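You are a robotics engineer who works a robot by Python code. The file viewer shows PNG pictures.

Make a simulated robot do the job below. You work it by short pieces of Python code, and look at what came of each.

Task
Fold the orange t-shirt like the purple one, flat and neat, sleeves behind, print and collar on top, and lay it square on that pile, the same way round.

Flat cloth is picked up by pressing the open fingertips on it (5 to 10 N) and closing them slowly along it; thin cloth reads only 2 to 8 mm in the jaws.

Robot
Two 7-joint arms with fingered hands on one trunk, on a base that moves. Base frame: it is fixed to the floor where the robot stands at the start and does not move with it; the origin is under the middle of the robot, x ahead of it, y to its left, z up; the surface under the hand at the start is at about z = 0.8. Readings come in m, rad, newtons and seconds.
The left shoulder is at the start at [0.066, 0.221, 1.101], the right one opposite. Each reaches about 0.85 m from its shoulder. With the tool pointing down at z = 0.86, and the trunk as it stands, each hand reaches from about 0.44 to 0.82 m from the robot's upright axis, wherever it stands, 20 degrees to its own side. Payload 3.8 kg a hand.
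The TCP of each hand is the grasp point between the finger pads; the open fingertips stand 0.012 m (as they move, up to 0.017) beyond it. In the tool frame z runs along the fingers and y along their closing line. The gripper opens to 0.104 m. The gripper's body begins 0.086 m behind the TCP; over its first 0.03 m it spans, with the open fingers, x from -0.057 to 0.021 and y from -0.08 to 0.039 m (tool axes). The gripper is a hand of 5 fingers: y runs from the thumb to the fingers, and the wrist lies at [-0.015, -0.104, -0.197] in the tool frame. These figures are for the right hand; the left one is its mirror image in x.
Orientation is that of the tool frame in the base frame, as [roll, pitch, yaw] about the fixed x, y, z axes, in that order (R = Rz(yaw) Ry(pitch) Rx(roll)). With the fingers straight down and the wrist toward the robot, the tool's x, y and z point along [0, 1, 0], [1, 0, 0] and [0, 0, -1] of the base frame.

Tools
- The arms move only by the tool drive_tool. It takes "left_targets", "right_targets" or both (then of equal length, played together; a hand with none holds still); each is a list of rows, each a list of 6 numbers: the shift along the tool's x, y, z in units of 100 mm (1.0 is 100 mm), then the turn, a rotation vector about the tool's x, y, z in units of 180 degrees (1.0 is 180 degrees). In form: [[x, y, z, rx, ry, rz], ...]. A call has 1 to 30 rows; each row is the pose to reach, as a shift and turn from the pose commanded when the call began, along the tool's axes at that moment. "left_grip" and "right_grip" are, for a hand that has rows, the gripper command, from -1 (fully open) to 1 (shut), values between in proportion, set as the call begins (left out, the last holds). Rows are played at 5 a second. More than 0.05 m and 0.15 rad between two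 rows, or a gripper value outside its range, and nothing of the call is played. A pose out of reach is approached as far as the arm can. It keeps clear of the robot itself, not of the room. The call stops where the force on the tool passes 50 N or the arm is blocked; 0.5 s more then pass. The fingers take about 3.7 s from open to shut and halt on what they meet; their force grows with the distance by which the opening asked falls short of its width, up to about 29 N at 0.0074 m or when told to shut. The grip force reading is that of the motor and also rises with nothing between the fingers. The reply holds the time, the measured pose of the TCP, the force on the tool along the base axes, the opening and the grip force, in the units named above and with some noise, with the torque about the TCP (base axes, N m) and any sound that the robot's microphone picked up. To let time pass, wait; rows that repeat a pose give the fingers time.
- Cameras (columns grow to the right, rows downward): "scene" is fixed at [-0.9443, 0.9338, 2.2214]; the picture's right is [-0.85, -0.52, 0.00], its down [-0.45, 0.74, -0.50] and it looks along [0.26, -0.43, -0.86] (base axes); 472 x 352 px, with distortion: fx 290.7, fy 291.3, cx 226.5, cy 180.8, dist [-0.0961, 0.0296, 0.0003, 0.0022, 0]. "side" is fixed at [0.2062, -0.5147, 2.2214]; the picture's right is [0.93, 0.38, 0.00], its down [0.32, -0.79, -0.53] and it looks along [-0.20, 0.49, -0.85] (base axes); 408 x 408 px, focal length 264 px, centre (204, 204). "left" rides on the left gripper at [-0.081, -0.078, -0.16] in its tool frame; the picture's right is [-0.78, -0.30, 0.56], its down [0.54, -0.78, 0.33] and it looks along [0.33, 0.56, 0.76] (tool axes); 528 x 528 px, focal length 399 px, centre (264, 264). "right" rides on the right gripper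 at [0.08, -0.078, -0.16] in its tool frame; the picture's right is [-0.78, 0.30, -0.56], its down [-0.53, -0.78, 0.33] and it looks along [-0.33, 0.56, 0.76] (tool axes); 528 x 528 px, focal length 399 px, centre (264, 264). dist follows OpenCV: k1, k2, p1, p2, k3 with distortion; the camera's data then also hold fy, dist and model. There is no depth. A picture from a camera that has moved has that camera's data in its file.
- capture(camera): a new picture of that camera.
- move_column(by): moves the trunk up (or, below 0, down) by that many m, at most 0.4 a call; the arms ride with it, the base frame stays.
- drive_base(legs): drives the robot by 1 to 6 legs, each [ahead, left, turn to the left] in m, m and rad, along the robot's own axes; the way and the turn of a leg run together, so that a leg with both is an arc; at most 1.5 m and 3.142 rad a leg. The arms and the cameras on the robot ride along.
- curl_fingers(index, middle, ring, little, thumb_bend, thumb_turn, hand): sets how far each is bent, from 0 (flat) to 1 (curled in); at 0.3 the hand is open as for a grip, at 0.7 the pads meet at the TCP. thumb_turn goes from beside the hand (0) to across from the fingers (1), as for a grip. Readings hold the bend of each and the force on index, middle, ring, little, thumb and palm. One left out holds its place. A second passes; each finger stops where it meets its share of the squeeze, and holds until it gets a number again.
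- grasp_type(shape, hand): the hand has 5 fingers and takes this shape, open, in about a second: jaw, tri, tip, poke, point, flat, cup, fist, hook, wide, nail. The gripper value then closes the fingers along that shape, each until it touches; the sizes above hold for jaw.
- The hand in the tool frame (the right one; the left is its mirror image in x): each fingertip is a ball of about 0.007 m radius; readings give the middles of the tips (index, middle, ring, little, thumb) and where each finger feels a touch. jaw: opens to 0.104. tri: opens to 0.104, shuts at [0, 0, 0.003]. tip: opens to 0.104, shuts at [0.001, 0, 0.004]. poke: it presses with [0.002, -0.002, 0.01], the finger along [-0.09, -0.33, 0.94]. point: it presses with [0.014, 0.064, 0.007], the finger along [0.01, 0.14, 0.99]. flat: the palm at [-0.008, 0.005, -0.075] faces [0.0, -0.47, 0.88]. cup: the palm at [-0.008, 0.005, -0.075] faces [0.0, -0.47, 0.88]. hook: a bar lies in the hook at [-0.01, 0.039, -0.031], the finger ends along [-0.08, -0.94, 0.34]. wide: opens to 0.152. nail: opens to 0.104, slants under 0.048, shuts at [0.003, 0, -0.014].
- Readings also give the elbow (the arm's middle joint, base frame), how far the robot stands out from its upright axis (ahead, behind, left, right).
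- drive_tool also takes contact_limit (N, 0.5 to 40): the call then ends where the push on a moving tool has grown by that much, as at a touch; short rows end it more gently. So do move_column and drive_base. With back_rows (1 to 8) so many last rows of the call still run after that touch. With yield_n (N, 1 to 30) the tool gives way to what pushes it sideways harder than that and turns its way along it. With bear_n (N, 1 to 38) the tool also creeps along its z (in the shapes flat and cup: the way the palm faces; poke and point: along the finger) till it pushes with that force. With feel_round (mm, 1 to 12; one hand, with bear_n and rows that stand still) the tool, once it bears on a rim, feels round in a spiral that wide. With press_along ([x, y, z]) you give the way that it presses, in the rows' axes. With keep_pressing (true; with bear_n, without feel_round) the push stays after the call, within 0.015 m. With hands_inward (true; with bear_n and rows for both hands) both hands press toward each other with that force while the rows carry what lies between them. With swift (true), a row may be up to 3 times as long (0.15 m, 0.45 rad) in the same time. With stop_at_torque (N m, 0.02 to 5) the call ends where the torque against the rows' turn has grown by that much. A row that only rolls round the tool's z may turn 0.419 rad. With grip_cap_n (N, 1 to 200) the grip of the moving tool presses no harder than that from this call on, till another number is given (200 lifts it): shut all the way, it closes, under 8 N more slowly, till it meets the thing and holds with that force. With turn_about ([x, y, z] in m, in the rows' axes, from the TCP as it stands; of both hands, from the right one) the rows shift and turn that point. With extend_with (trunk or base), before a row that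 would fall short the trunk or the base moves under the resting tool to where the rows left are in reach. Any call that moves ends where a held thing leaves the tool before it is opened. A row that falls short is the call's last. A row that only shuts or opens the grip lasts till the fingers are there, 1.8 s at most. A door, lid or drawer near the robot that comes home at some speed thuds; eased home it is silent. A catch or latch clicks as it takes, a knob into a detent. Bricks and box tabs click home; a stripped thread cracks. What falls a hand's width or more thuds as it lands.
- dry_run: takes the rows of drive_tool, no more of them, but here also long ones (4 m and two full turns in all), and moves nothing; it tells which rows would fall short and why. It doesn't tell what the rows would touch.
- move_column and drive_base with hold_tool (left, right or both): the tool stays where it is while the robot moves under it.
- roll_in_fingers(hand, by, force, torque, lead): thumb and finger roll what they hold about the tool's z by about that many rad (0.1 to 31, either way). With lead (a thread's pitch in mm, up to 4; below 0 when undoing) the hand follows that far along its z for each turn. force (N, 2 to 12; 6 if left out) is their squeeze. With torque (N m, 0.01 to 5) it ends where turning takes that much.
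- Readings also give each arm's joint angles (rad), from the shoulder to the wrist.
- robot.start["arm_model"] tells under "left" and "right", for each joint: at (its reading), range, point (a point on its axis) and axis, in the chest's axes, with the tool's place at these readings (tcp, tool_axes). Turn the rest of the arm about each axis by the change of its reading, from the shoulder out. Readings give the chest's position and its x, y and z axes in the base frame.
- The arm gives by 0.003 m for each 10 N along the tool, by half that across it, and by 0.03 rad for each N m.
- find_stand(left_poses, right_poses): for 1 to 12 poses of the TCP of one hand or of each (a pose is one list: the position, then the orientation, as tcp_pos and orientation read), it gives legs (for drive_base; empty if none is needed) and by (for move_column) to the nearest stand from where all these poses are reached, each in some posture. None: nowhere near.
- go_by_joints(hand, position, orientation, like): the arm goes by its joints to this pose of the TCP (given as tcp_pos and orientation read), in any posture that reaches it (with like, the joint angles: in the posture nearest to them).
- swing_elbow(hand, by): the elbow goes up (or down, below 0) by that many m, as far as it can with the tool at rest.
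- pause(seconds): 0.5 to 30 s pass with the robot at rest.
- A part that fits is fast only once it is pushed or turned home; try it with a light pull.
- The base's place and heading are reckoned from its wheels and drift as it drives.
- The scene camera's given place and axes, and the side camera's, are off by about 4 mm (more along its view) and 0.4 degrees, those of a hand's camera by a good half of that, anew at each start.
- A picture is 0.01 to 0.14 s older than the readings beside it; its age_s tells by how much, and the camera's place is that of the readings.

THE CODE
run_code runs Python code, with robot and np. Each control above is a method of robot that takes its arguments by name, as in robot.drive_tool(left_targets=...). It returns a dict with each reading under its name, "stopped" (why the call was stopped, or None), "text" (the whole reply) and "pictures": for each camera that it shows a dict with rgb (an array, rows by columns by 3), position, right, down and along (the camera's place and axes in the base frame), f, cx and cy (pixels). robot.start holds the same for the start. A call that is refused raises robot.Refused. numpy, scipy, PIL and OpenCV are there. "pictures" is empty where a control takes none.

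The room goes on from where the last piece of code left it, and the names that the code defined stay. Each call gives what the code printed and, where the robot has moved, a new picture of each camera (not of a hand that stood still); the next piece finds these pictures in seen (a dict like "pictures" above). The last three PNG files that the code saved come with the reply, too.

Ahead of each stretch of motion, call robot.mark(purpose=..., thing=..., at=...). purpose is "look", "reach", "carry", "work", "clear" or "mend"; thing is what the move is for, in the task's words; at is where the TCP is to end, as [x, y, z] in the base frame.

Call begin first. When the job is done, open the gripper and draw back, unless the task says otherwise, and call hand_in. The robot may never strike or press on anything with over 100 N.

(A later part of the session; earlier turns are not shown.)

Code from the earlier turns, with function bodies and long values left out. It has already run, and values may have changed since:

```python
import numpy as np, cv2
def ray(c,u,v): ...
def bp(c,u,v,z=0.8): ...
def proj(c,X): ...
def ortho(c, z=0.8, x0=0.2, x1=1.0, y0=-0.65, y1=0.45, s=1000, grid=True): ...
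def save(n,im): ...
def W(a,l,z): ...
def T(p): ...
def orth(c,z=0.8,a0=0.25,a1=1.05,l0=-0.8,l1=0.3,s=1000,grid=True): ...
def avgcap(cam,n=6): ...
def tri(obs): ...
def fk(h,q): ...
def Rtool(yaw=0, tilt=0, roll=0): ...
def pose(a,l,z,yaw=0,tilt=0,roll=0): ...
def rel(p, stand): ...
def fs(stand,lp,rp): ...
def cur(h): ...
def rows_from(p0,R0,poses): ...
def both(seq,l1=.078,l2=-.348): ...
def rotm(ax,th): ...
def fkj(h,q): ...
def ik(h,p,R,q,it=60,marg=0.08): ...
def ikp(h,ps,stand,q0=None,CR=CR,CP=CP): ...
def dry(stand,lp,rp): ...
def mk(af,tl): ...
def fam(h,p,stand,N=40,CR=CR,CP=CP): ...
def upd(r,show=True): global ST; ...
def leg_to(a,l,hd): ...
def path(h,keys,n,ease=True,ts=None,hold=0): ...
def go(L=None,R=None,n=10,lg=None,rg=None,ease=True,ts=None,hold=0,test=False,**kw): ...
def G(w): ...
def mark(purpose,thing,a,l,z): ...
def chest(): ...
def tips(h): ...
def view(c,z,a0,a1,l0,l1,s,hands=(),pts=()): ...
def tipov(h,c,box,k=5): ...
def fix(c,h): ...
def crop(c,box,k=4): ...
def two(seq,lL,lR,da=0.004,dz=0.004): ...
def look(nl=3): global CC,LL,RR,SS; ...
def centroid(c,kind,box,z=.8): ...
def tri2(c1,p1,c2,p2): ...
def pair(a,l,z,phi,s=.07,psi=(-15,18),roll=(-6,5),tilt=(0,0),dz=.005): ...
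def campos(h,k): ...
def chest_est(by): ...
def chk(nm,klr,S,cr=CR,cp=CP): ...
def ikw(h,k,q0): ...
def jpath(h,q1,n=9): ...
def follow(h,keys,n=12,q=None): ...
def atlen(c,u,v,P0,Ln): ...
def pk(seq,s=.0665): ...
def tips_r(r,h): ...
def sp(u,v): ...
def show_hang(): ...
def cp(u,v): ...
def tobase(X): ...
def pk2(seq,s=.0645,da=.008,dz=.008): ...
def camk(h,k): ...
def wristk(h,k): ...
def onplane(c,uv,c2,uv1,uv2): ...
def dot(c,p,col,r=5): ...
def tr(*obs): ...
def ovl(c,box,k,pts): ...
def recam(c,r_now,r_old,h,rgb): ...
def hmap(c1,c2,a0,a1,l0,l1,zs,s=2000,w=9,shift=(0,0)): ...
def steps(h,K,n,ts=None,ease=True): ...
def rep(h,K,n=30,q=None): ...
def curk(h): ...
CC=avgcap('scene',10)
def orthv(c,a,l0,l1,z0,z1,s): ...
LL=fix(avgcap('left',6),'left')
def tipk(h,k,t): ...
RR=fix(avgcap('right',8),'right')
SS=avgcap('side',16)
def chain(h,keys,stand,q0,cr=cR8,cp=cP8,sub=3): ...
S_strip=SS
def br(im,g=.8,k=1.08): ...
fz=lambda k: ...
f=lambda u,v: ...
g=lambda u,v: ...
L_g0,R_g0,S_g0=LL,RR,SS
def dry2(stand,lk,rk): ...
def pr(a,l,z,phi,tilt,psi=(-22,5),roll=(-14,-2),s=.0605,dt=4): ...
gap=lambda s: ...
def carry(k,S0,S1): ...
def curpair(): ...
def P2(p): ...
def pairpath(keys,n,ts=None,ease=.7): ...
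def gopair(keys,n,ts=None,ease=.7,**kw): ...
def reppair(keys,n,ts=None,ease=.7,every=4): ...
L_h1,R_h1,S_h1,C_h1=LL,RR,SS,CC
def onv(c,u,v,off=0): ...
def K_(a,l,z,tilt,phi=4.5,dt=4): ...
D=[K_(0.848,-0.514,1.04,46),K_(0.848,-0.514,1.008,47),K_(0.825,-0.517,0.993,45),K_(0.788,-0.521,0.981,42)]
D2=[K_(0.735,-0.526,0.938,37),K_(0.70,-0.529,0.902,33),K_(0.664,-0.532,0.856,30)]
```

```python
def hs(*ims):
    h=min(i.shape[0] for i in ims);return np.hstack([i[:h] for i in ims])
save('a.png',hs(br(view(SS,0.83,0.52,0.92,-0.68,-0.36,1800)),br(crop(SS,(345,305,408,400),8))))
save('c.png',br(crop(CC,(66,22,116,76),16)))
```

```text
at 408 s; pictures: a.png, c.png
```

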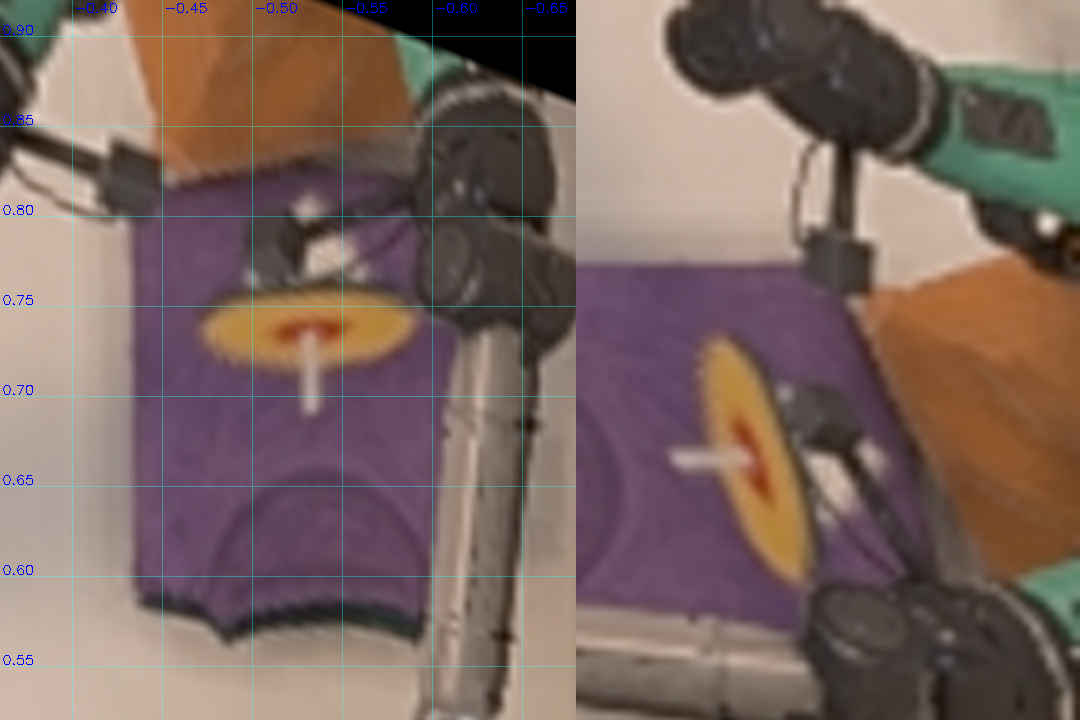

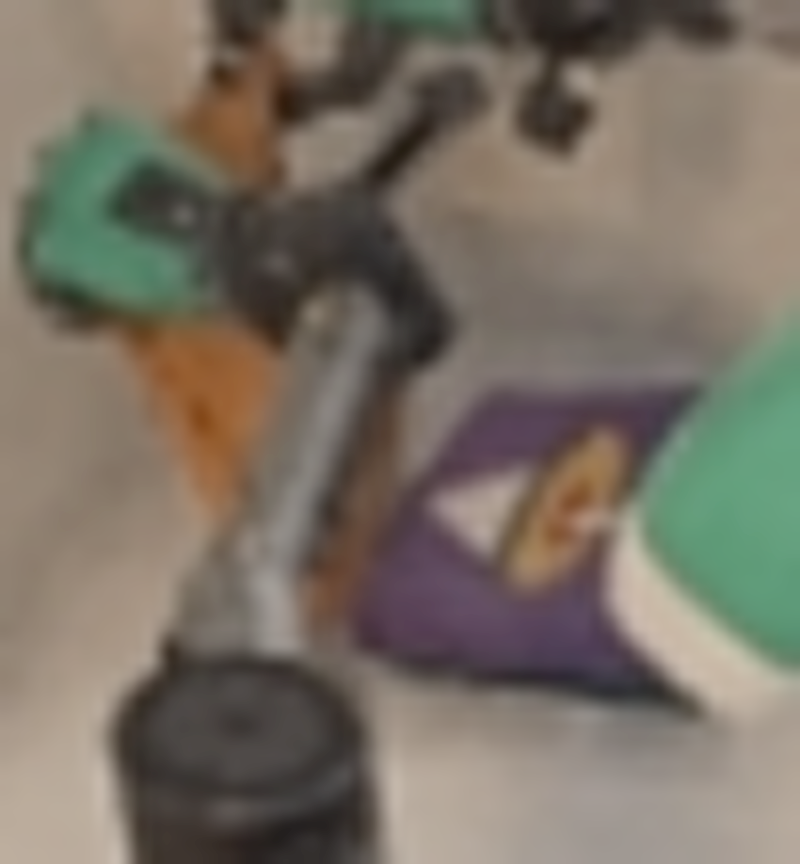

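```python
im=br(crop(SS,(360,295,408,400),10)).copy()
def dot(p,col):
    u,v=proj(SS,W(*p));cv2.circle(im,(int((u-360+.5)*10),int((v-295+.5)*10)),6,col,2)
for h in('left','right'):
    k=curk(h);dot(k[:3],(255,255,0));dot(campos(h,k),(0,255,255));dot(wristk(h,k),(255,0,255))
    for t in tips(h): dot(t,(255,255,255))
im2=br(crop(S_g0,(275,260,350,335),10)).copy()
for h,k in(('left',(0.5613,-0.3157,0.8602,-107,-5,-10)),('right',(0.4266,-0.3175,0.8545,-70,-4,9))):
    for p,col in((k[:3],(255,255,0)),(campos(h,k),(0,255,255)),(wristk(h,k),(255,0,255))):
        u,v=proj(S_g0,W(*p));cv2.circle(im2,(int((u-275+.5)*10),int((v-260+.5)*10)),6,col,2)
save('a.png',im);save('b.png',im2)
# wall/table corner lines seen by the hand cameras
print(T(np.array(LL['position'])),T(np.array(RR['position'])))
for (u,v) in((345,520),(300,450),(268,405)):
    print([T(np.array(bp(LL,u,v,z))).round(3).tolist() for z in(.85,.9,.95,1.0)])
```

```text
[ 0.66745928 -0.45413138  1.09596204] [ 0.67093745 -0.51569003  1.05043174]
[[0.888, -0.441, 0.85], [0.843, -0.444, 0.9], [0.798, -0.446, 0.95], [0.753, -0.449, 1.0]]
[[0.969, -0.428, 0.85], [0.908, -0.433, 0.9], [0.847, -0.439, 0.95], [0.785, -0.444, 1.0]]
[[1.055, -0.412, 0.85], [0.976, -0.42, 0.9], [0.897, -0.429, 0.95], [0.819, -0.438, 1.0]]
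at 408 s; pictures: a.png, b.png
```

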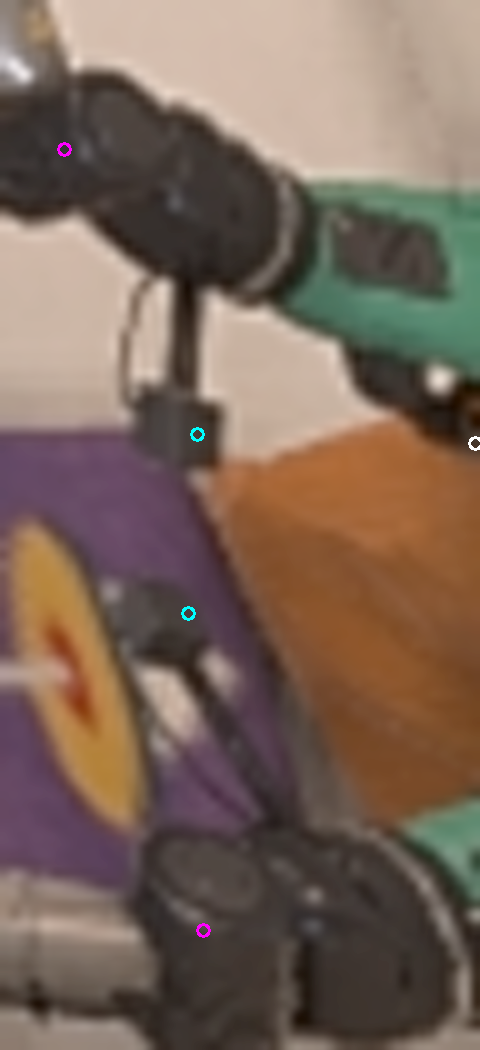

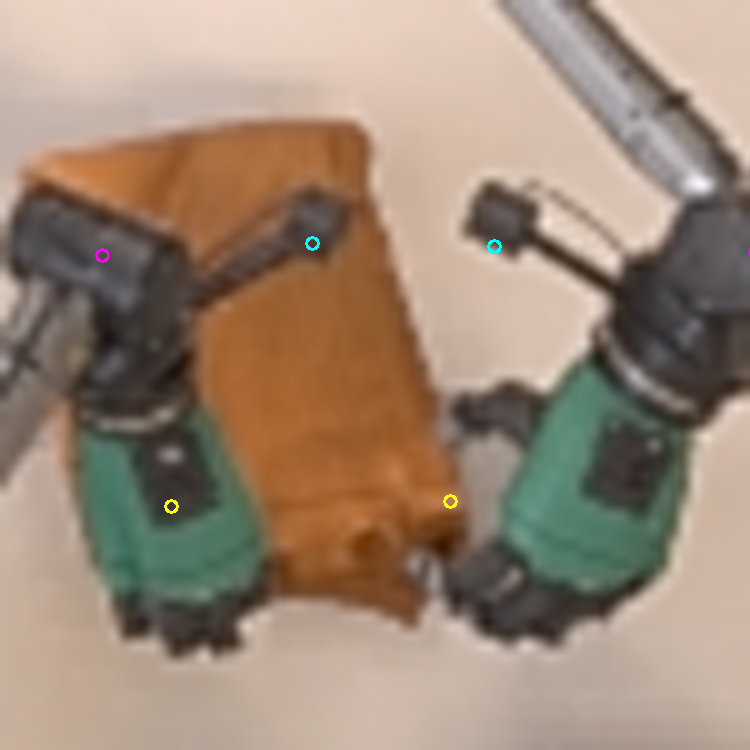

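```python
def ona(c,u,v,a):
    o=T(np.array(c['position']));r_=T(np.array(bp(c,u,v,0.8)))-o
    if r_[0]<0: r_=-r_
    return (o+r_*(a-o[0])/r_[0]).round(3).tolist()
for (u,v) in((255,402),(225,415),(200,475),(186,527)): print('R',[ona(RR,u,v,a) for a in(.83,.85,.87)])
for (u,v) in((268,405),(300,450),(345,520)): print('L',[ona(LL,u,v,a) for a in(.82,.84,.86)])
print('earlier hang (B2), in pair coordinates')
pl=np.array([0.5624,-0.2572]);prr=np.array([0.4465,-0.2933]);mid=(pl+prr)/2;e=(pl-prr)/np.linalg.norm(pl-prr)
for nm,p in(('far bottom',[0.566,-0.201]),):print(nm,(np.array(p)-mid)@e)
for z in(.85,.87,.89):
    p=T(np.array(bp(S_h1,255+250/8,240+495/8,z)));q=T(np.array(bp(R_h1,153,516,z)));q2=T(np.array(bp(L_h1,385,505,z)));print(z,p.round(3),((p[:2]-mid)@e).round(3),q.round(3),((q[:2]-mid)@e).round(3),q2.round(3),((q2[:2]-mid)@e).round(3))
save('a.png',hs(br(crop(LL,(200,300,420,528),3)),br(crop(RR,(120,300,340,528),3))))
```

```text
R [[0.83, -0.583, 0.995], [0.85, -0.592, 0.988], [0.87, -0.6, 0.981]]
R [[0.83, -0.576, 0.983], [0.85, -0.583, 0.974], [0.87, -0.591, 0.966]]
R [[0.83, -0.583, 0.955], [0.85, -0.592, 0.942], [0.87, -0.601, 0.93]]
R [[0.83, -0.593, 0.931], [0.85, -0.603, 0.916], [0.87, -0.613, 0.901]]
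L [[0.82, -0.437, 0.999], [0.84, -0.435, 0.986], [0.86, -0.433, 0.974]]
L [[0.82, -0.441, 0.972], [0.84, -0.439, 0.955], [0.86, -0.438, 0.939]]
L [[0.82, -0.445, 0.926], [0.84, -0.444, 0.903], [0.86, -0.443, 0.881]]
earlier hang (B2), in pair coordinates
far bottom 0.08084609547681407
0.85 [ 0.408 -0.278  0.85 ] -0.093 [ 0.399 -0.275  0.85 ] -0.101 [ 0.575 -0.213  0.85 ] 0.086
0.87 [ 0.402 -0.282  0.87 ] -0.1 [ 0.401 -0.269  0.87 ] -0.097 [ 0.571 -0.209  0.87 ] 0.084
0.89 [ 0.396 -0.286  0.89 ] -0.107 [ 0.403 -0.262  0.89 ] -0.093 [ 0.568 -0.205  0.89 ] 0.081
at 408 s; pictures: a.png
```

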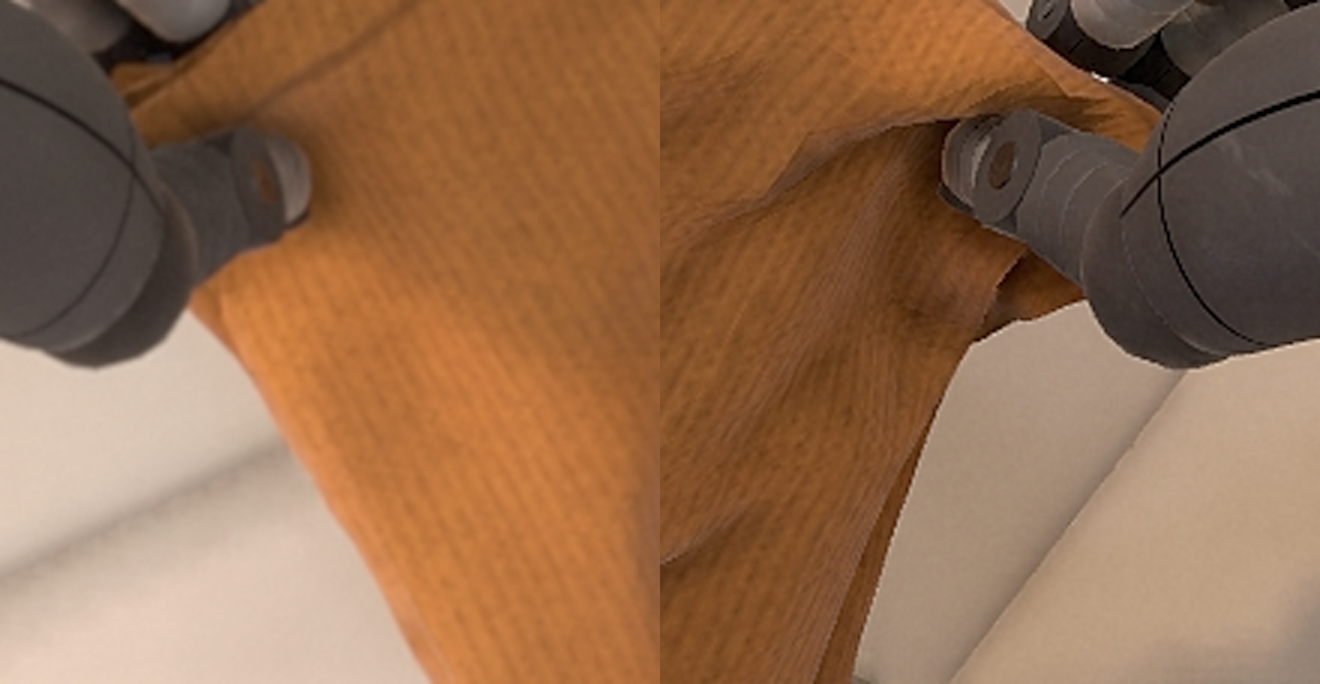

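```python
gopair([K_(0.828,-0.515,0.998,45),K_(0.788,-0.519,0.978,42),K_(0.737,-0.524,0.936,37)],12)
look()
print(curpair().round(3))
save('a.png',hs(br(view(SS,0.84,0.52,0.92,-0.68,-0.36,1800)),br(crop(SS,(335,305,408,400),8))))
save('b.png',np.hstack([LL['rgb'],br(RR['rgb'])]))
save('c.png',br(crop(CC,(70,26,124,76),16)))
```

```text
t 410.9 stopped None
  left tcp [ 0.7321 -0.4646  0.9411] F [1.2, -1.7, -0.1] open 0.0 gf 29.4 elb [ 0.57 -0.03  1.06] q [ 2.09  0.02 -1.71  1.36  0.55 -1.24  1.81] ff [0.0, 0.0, 0.0, 0.0, 0.1, 0.0]
  right tcp [ 0.7422 -0.5837  0.9354] F [-1.3, 1.5, -0.7] open 0.0 gf 28.8 elb [ 0.21 -0.6   1.01] q [ 1.87  1.11 -1.53  1.52  1.92 -0.24 -0.41] ff [0.0, 0.0, 0.0, 0.1, 0.0, 0.0]
  base [ 0.139 -0.079] -21.4 chest [ 0.197 -0.097  1.022]
[  0.737  -0.524   0.935   4.851  37.276 -24.634   2.582 -14.267  -2.12    4.068   0.06    0.006]
at 411 s; pictures: scene, right, left, side, a.png, b.png, c.png
```

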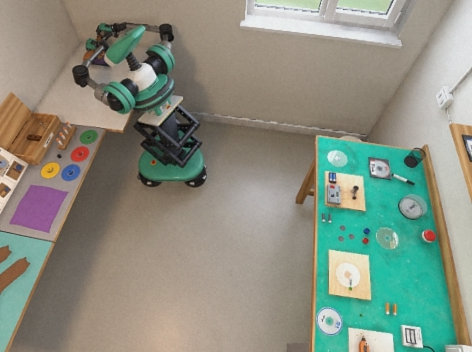

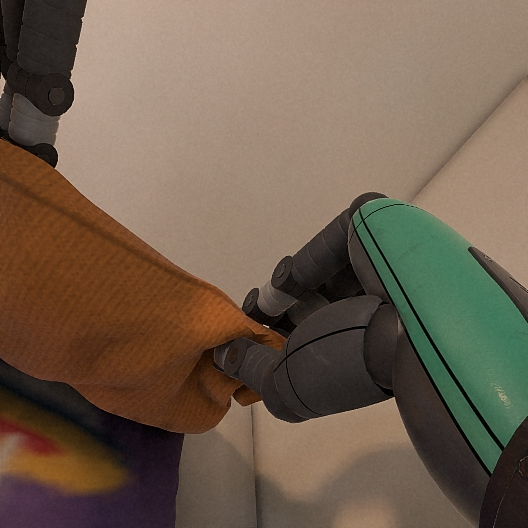

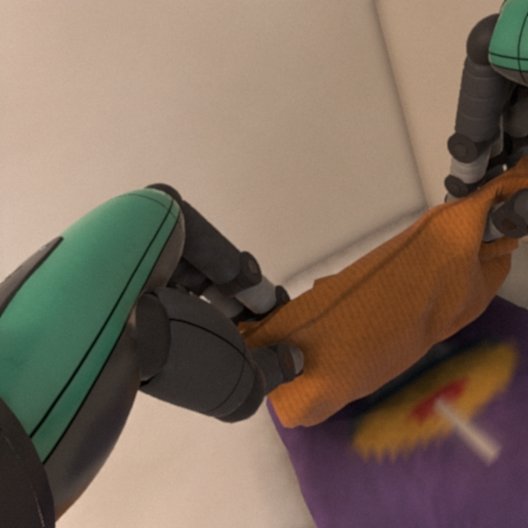

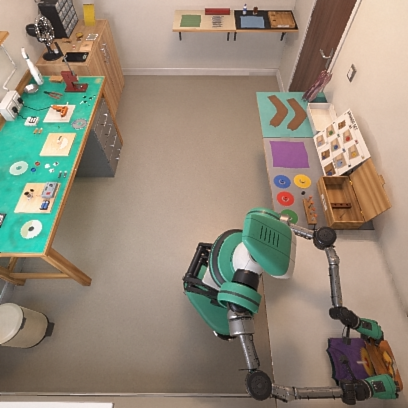

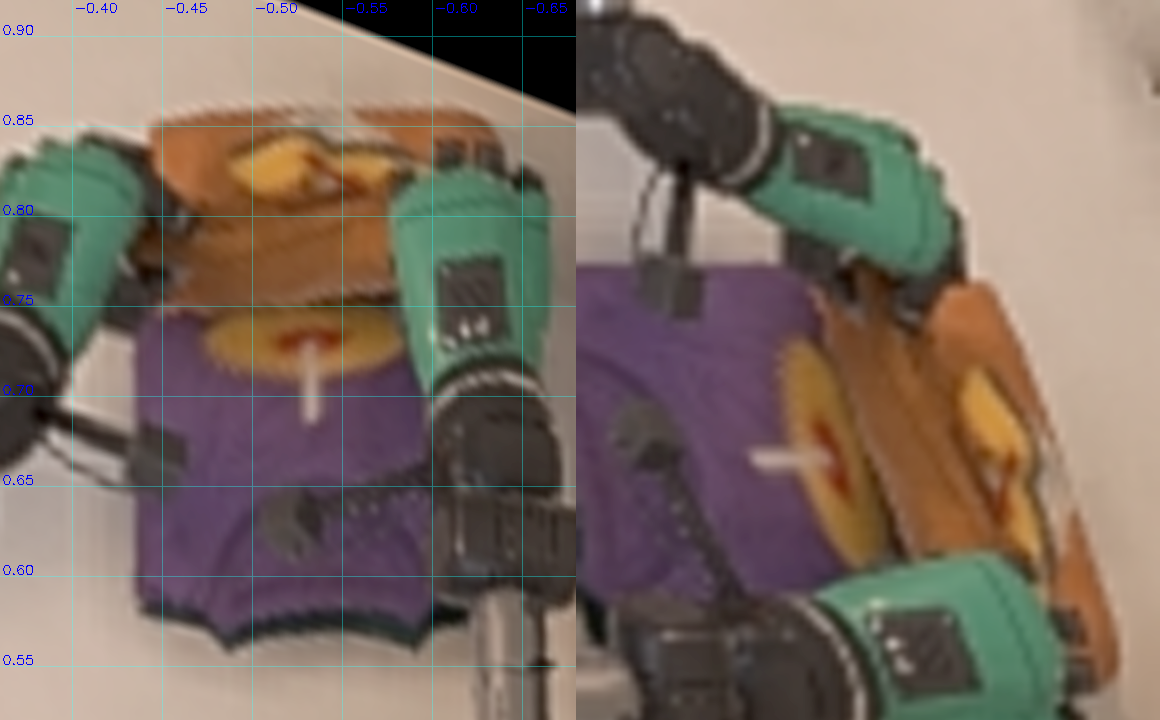

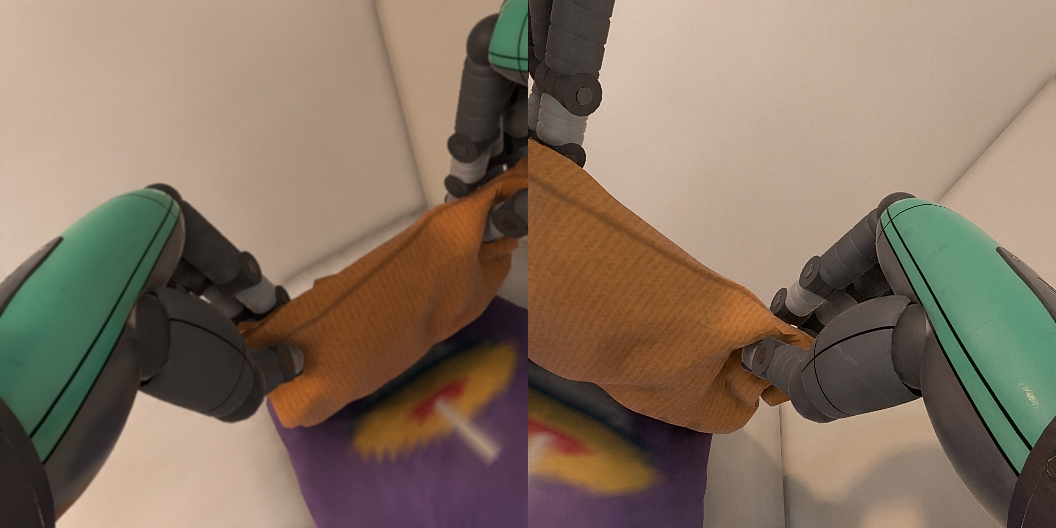

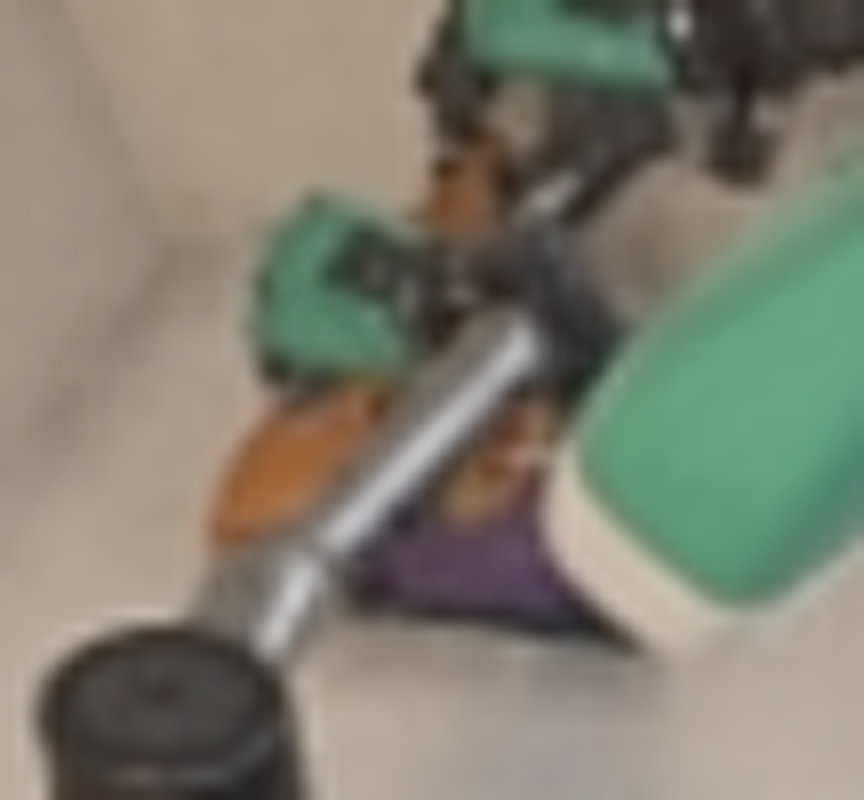

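```python
gopair([K_(0.712,-0.513,0.934,36),K_(0.682,-0.512,0.915,34)],7)
look()
print(curpair().round(3))
save('a.png',hs(br(view(SS,0.84,0.52,0.92,-0.68,-0.36,1800)),br(view(S_strip,0.825,0.52,0.92,-0.68,-0.36,1800))))
save('b.png',np.hstack([LL['rgb'],br(RR['rgb'])]))
save('c.png',br(crop(CC,(70,26,124,76),16)))
```

```text
t 412.9 stopped None
  left tcp [ 0.677  -0.4528  0.9197] F [1.2, -1.8, -0.3] open 0.0 gf 28.1 elb [ 0.57 -0.03  1.06] q [ 2.09  0.03 -1.7   1.53  0.58 -1.38  1.88] ff [0.0, 0.1, 0.1, 0.0, 0.1, 0.0]
  right tcp [ 0.6866 -0.572   0.9148] F [-1.2, 1.4, -0.7] open 0.0 gf 29.6 elb [ 0.16 -0.61  1.02] q [ 2.    1.29 -1.72  1.75  1.72 -0.23 -0.16] ff [0.0, 0.0, 0.0, 0.1, 0.0, 0.0]
  base [ 0.139 -0.079] -21.4 chest [ 0.197 -0.097  1.022]
[  0.682  -0.512   0.915   4.615  33.838 -23.825   2.817 -13.923  -2.12    4.068   0.06    0.005]
at 413 s; pictures: scene, right, left, side, a.png, b.png, c.png
```

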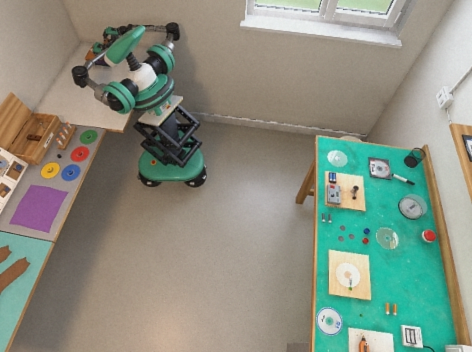

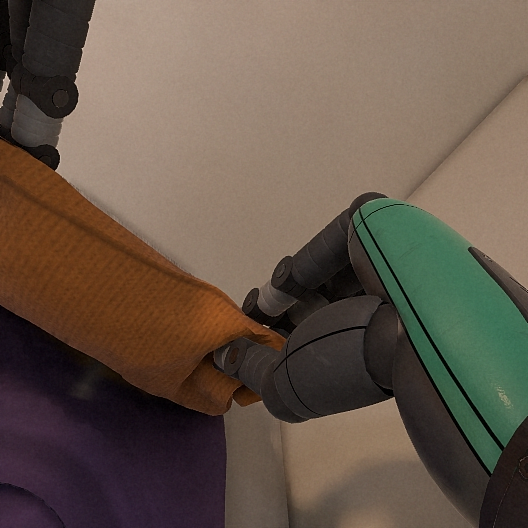

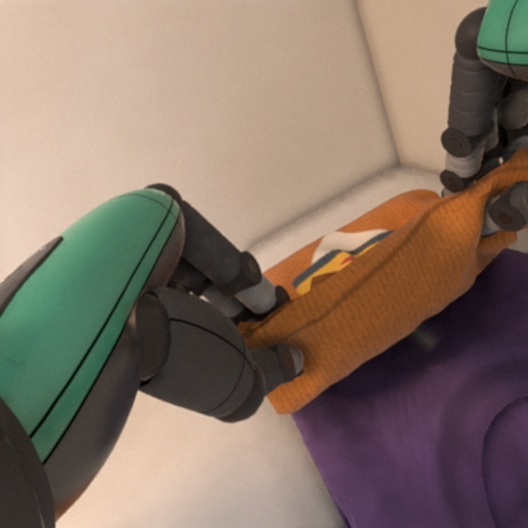

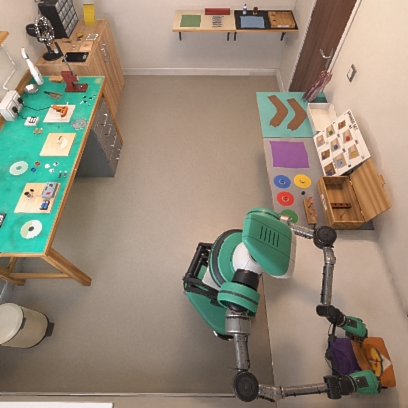

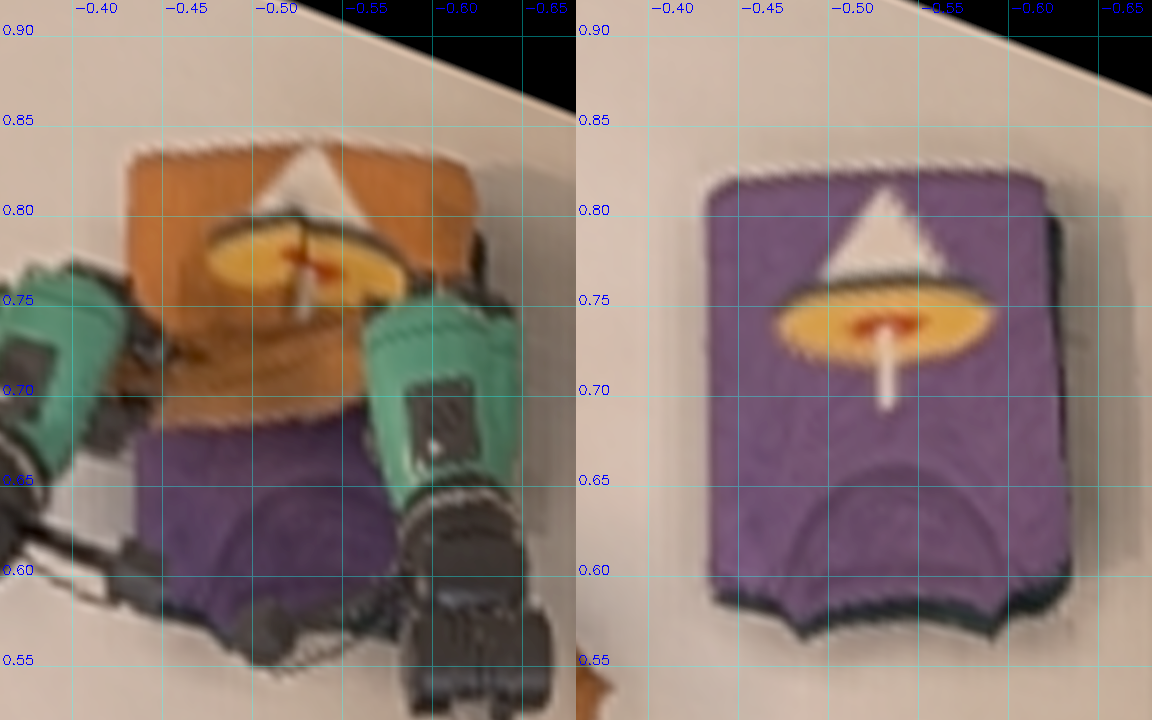

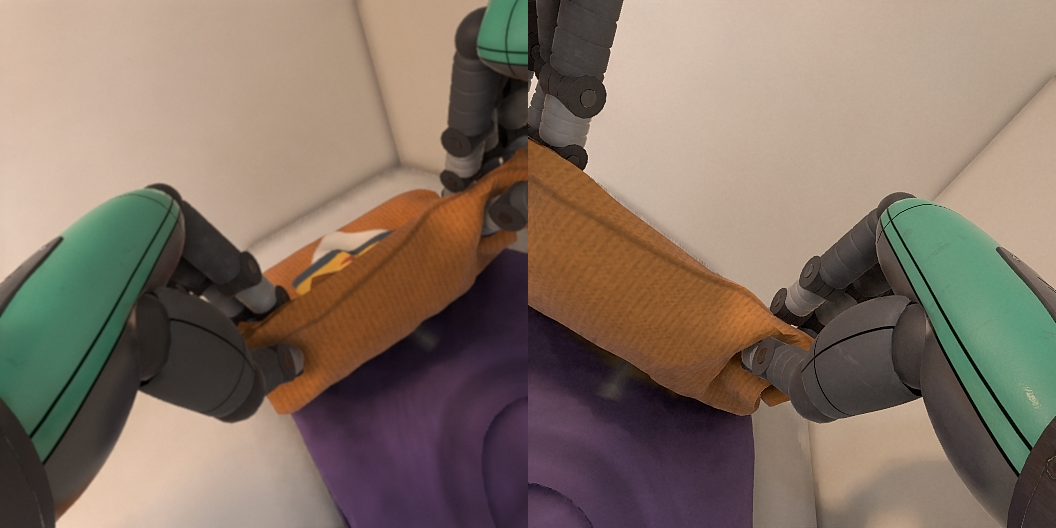

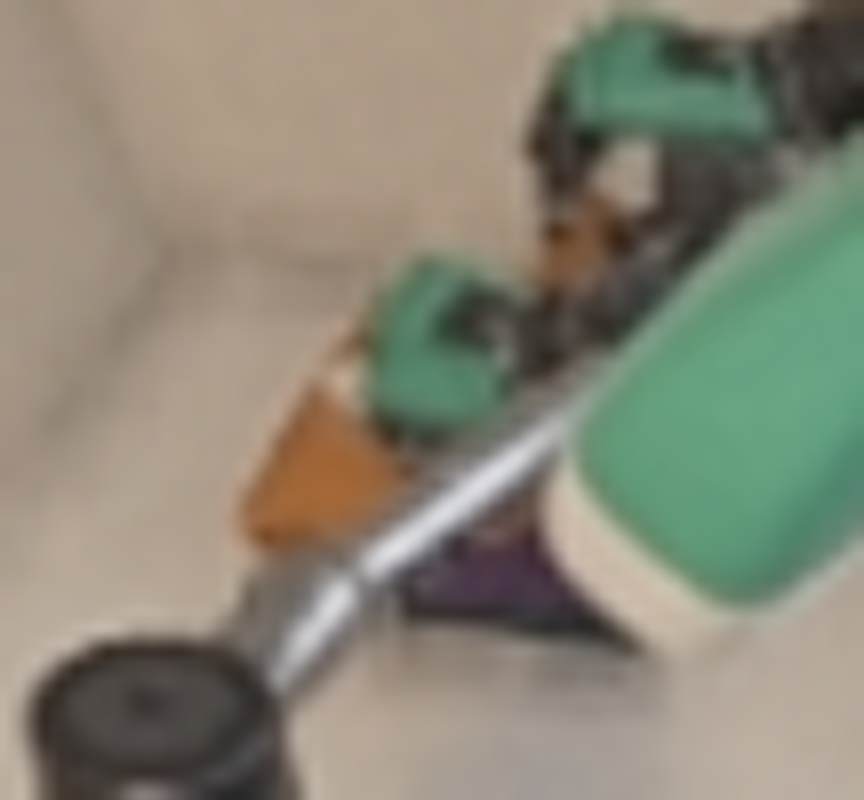

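```python
E2=[K_(0.655,-0.519,0.884,33),K_(0.634,-0.526,0.853,32)]
reppair(E2,8,every=8)
r=gopair(E2,8)
look()
print(curpair().round(3))
save('a.png',hs(br(view(SS,0.84,0.52,0.92,-0.68,-0.36,1800)),br(view(S_strip,0.825,0.52,0.92,-0.68,-0.36,1800))))
save('b.png',np.hstack([LL['rgb'],br(RR['rgb'],.7,1.15)]))
```

```text
7  [ 2.  -0.1 -1.8  1.5  0.5 -1.4  2. ] e0.000 el[ 0.56 -0.05  1.04] wr[ 0.47 -0.36  0.98] | [ 1.8  1.4 -1.7  1.8  2.  -0.2 -0.5] e0.001 el[ 0.12 -0.61  1.  ] wr[ 0.44 -0.62  0.95] | 0.072
(0.016, 0.007) (0.016, 0.007)
t 415.3 stopped None
  left tcp [ 0.6314 -0.464   0.8658] F [5.4, 1.4, 13.6] open 0.0 gf 28.9 elb [ 0.57 -0.05  1.02] q [ 1.94 -0.05 -1.7   1.55  0.45 -1.47  1.93] ff [0.0, 0.0, 0.0, 0.0, 0.1, 0.0]
  right tcp [ 0.6388 -0.5839  0.8585] F [1.6, 3.3, 6.0] open 0.0 gf 29.1 elb [ 0.12 -0.61  1.  ] q [ 1.82  1.43 -1.65  1.83  2.01 -0.16 -0.54] ff [0.0, 0.0, 0.0, 0.0, 0.0, 0.1]
  base [ 0.139 -0.079] -21.4 chest [ 0.196 -0.095  1.022]
[  0.635  -0.524   0.858   3.485  32.635 -23.039   4.234 -13.923  -2.177   3.896   0.06    0.007]
at 415 s; pictures: scene, right, left, side, a.png, b.png
```

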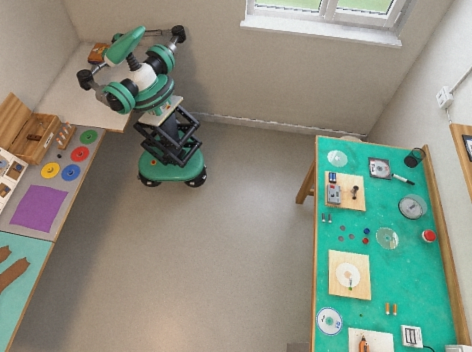

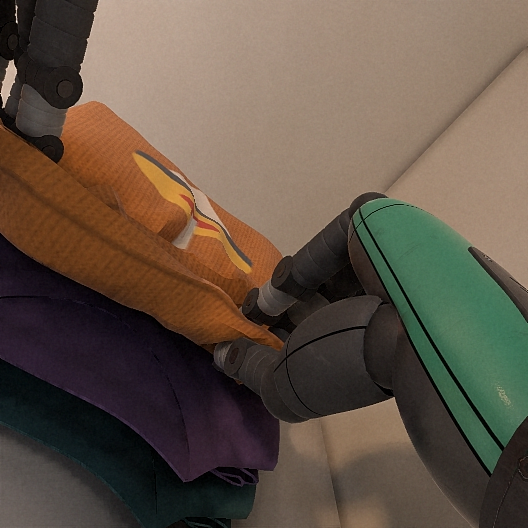

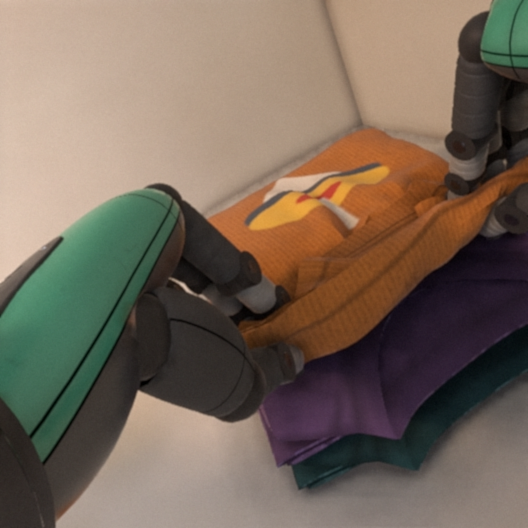

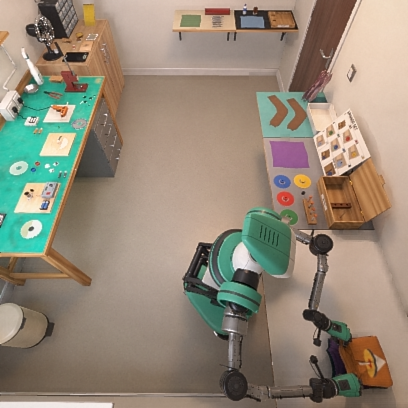

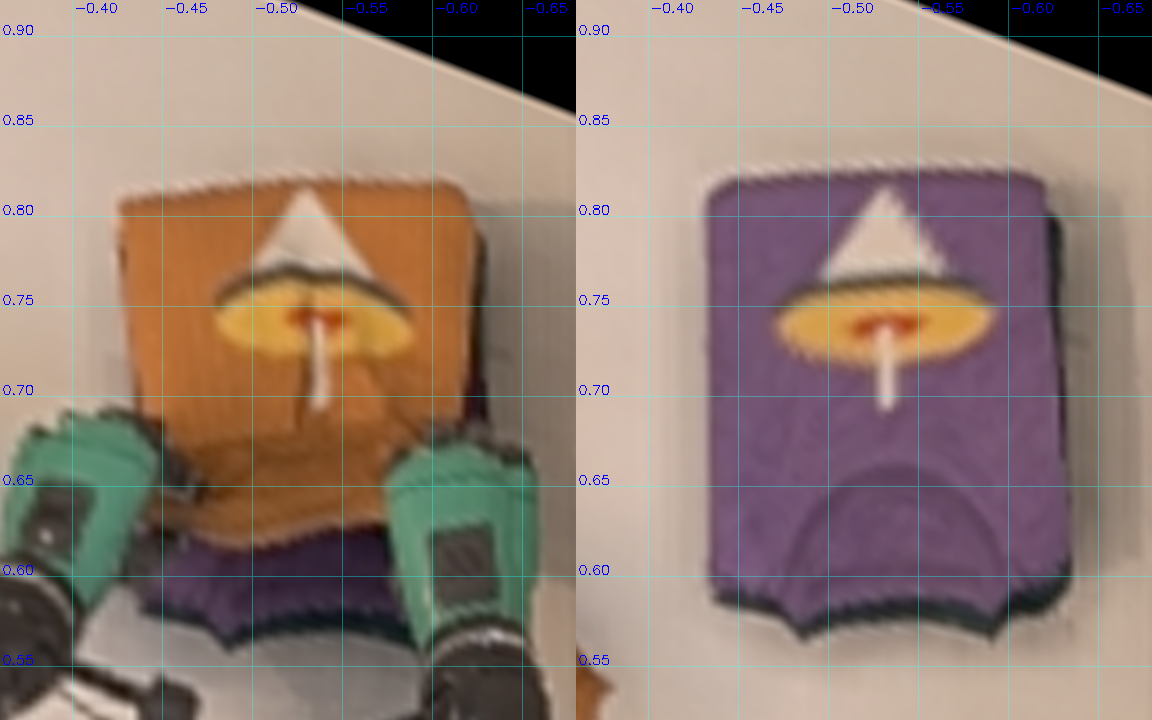

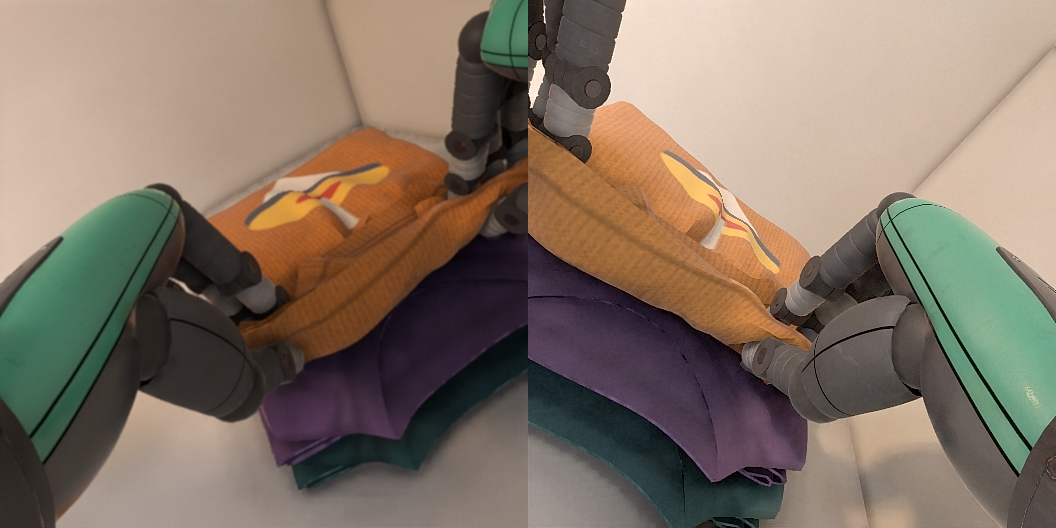

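```python
L_p1,R_p1,S_p1=LL,RR,SS
save('a.png',br(crop(LL,(220,110,528,400),3.4)))
save('b.png',br(crop(RR,(0,90,320,380),3.3),.7,1.2))
print(tips('left').round(3),tips('right').round(3))
```

```text
[[ 0.633 -0.472  0.865]
 [ 0.64  -0.457  0.86 ]
 [ 0.641 -0.438  0.86 ]
 [ 0.643 -0.421  0.867]
 [ 0.62  -0.461  0.856]] [[ 0.645 -0.576  0.858]
 [ 0.643 -0.595  0.855]
 [ 0.642 -0.612  0.859]
 [ 0.639 -0.627  0.871]
 [ 0.629 -0.578  0.848]]
at 415 s; pictures: a.png, b.png
```

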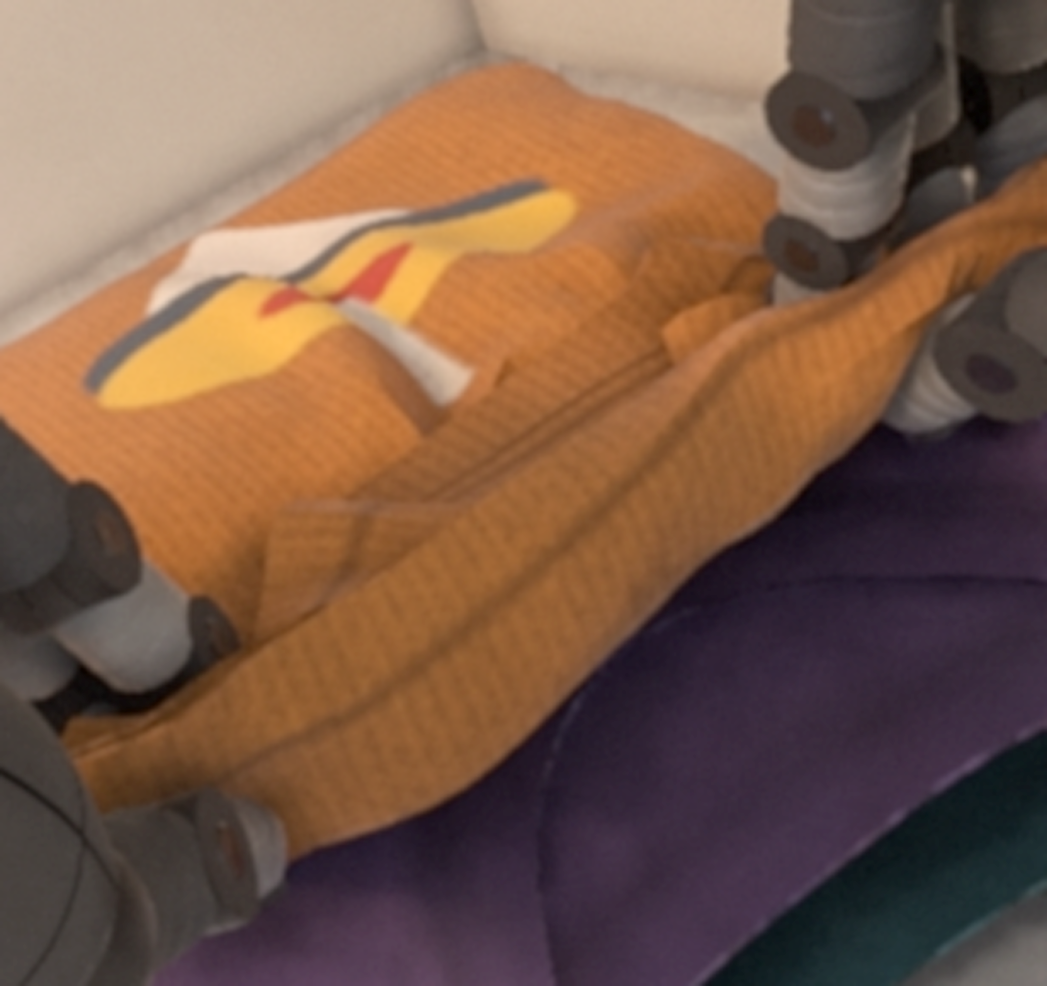

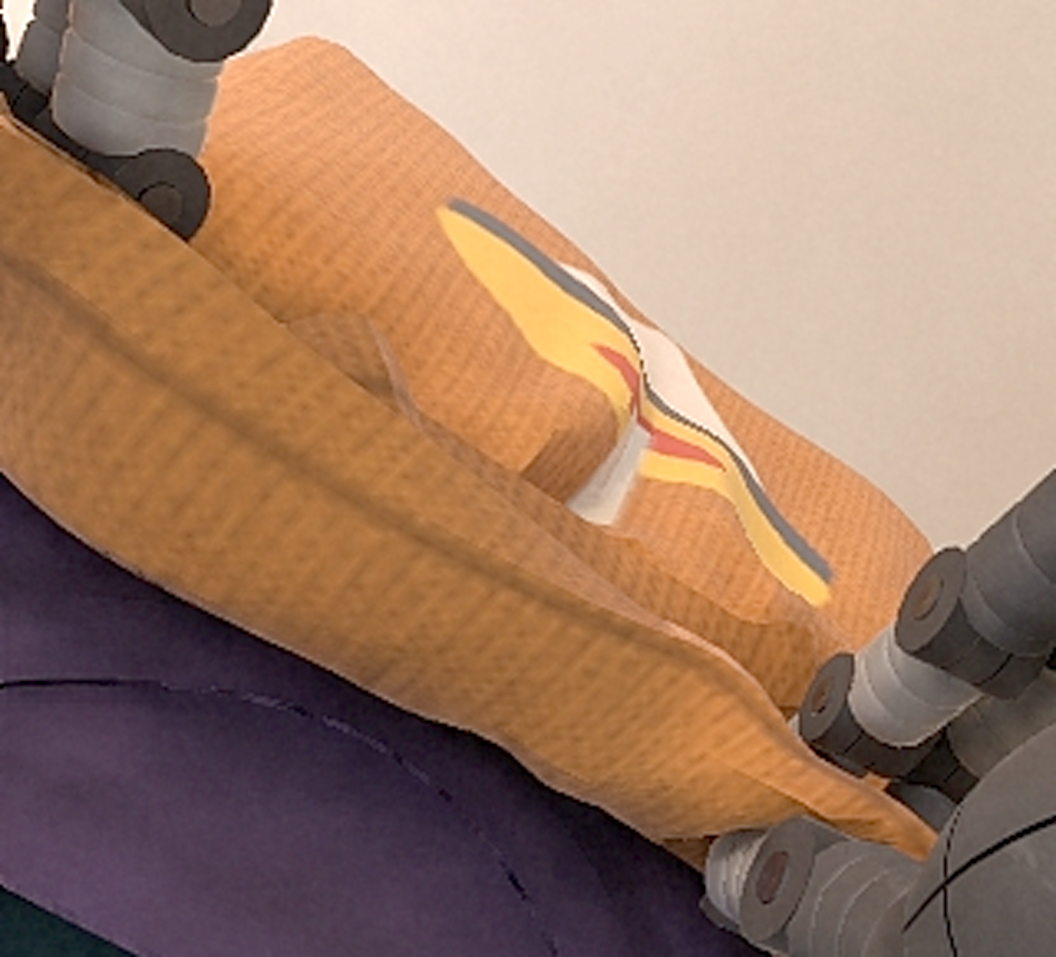

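```python
fl=lambda u,v:(220+u/3.4-.35,110+v/3.4-.35);fr=lambda u,v:(u/3.3-.35,90+v/3.3-.35)
for nm,a_,b_ in(('red L',(260,316),(592,343)),('red R',(413,243),(724,468)),('stem',(474,371),(612,524)),('disc L',(92,392),(440,207)),('disc R',(560,190),(830,590)),('flap corner',(272,505),(368,318))):
    print(nm,tr((LL,*fl(*a_)),(RR,*fr(*b_))))
print('purple left collar tip',[T(np.array(bp(LL,400,437,z))).round(3).tolist() for z in(.82,.83,.84)])
print('purple right collar tip',[T(np.array(bp(RR,184,482,z))).round(3).tolist() for z in(.815,.825,.835)])
print('green tip L',[T(np.array(bp(LL,416,469,z))).round(3).tolist() for z in(.80,.81,.82)])
```

```text
red L (array([ 0.708, -0.514,  0.878]), [array([ 1. , 12.1]), array([11.8, -5.7])])
red R (array([ 0.706, -0.547,  0.876]), [array([ 0.6, 12.1]), array([11.4, -5.6])])
stem (array([ 0.67 , -0.535,  0.867]), [array([ 0.6, 11.4]), array([11.5, -5.4])])
disc L (array([ 0.712, -0.48 ,  0.88 ]), [array([ 1.8, 13.2]), array([13.3, -6.5])])
disc R (array([ 0.703, -0.576,  0.871]), [array([ 0.1, 12.1]), array([11.1, -5.4])])
flap corner (array([ 0.653, -0.491,  0.875]), [array([ 1.1, 11.6]), array([12.9, -5.3])])
purple left collar tip [[0.583, -0.486, 0.82], [0.576, -0.484, 0.83], [0.57, -0.483, 0.84]]
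purple right collar tip [[0.587, -0.586, 0.815], [0.578, -0.581, 0.825], [0.568, -0.575, 0.835]]
green tip L [[0.579, -0.485, 0.8], [0.574, -0.484, 0.81], [0.568, -0.483, 0.82]]
at 415 s; pictures: none, as the robot has not moved
```

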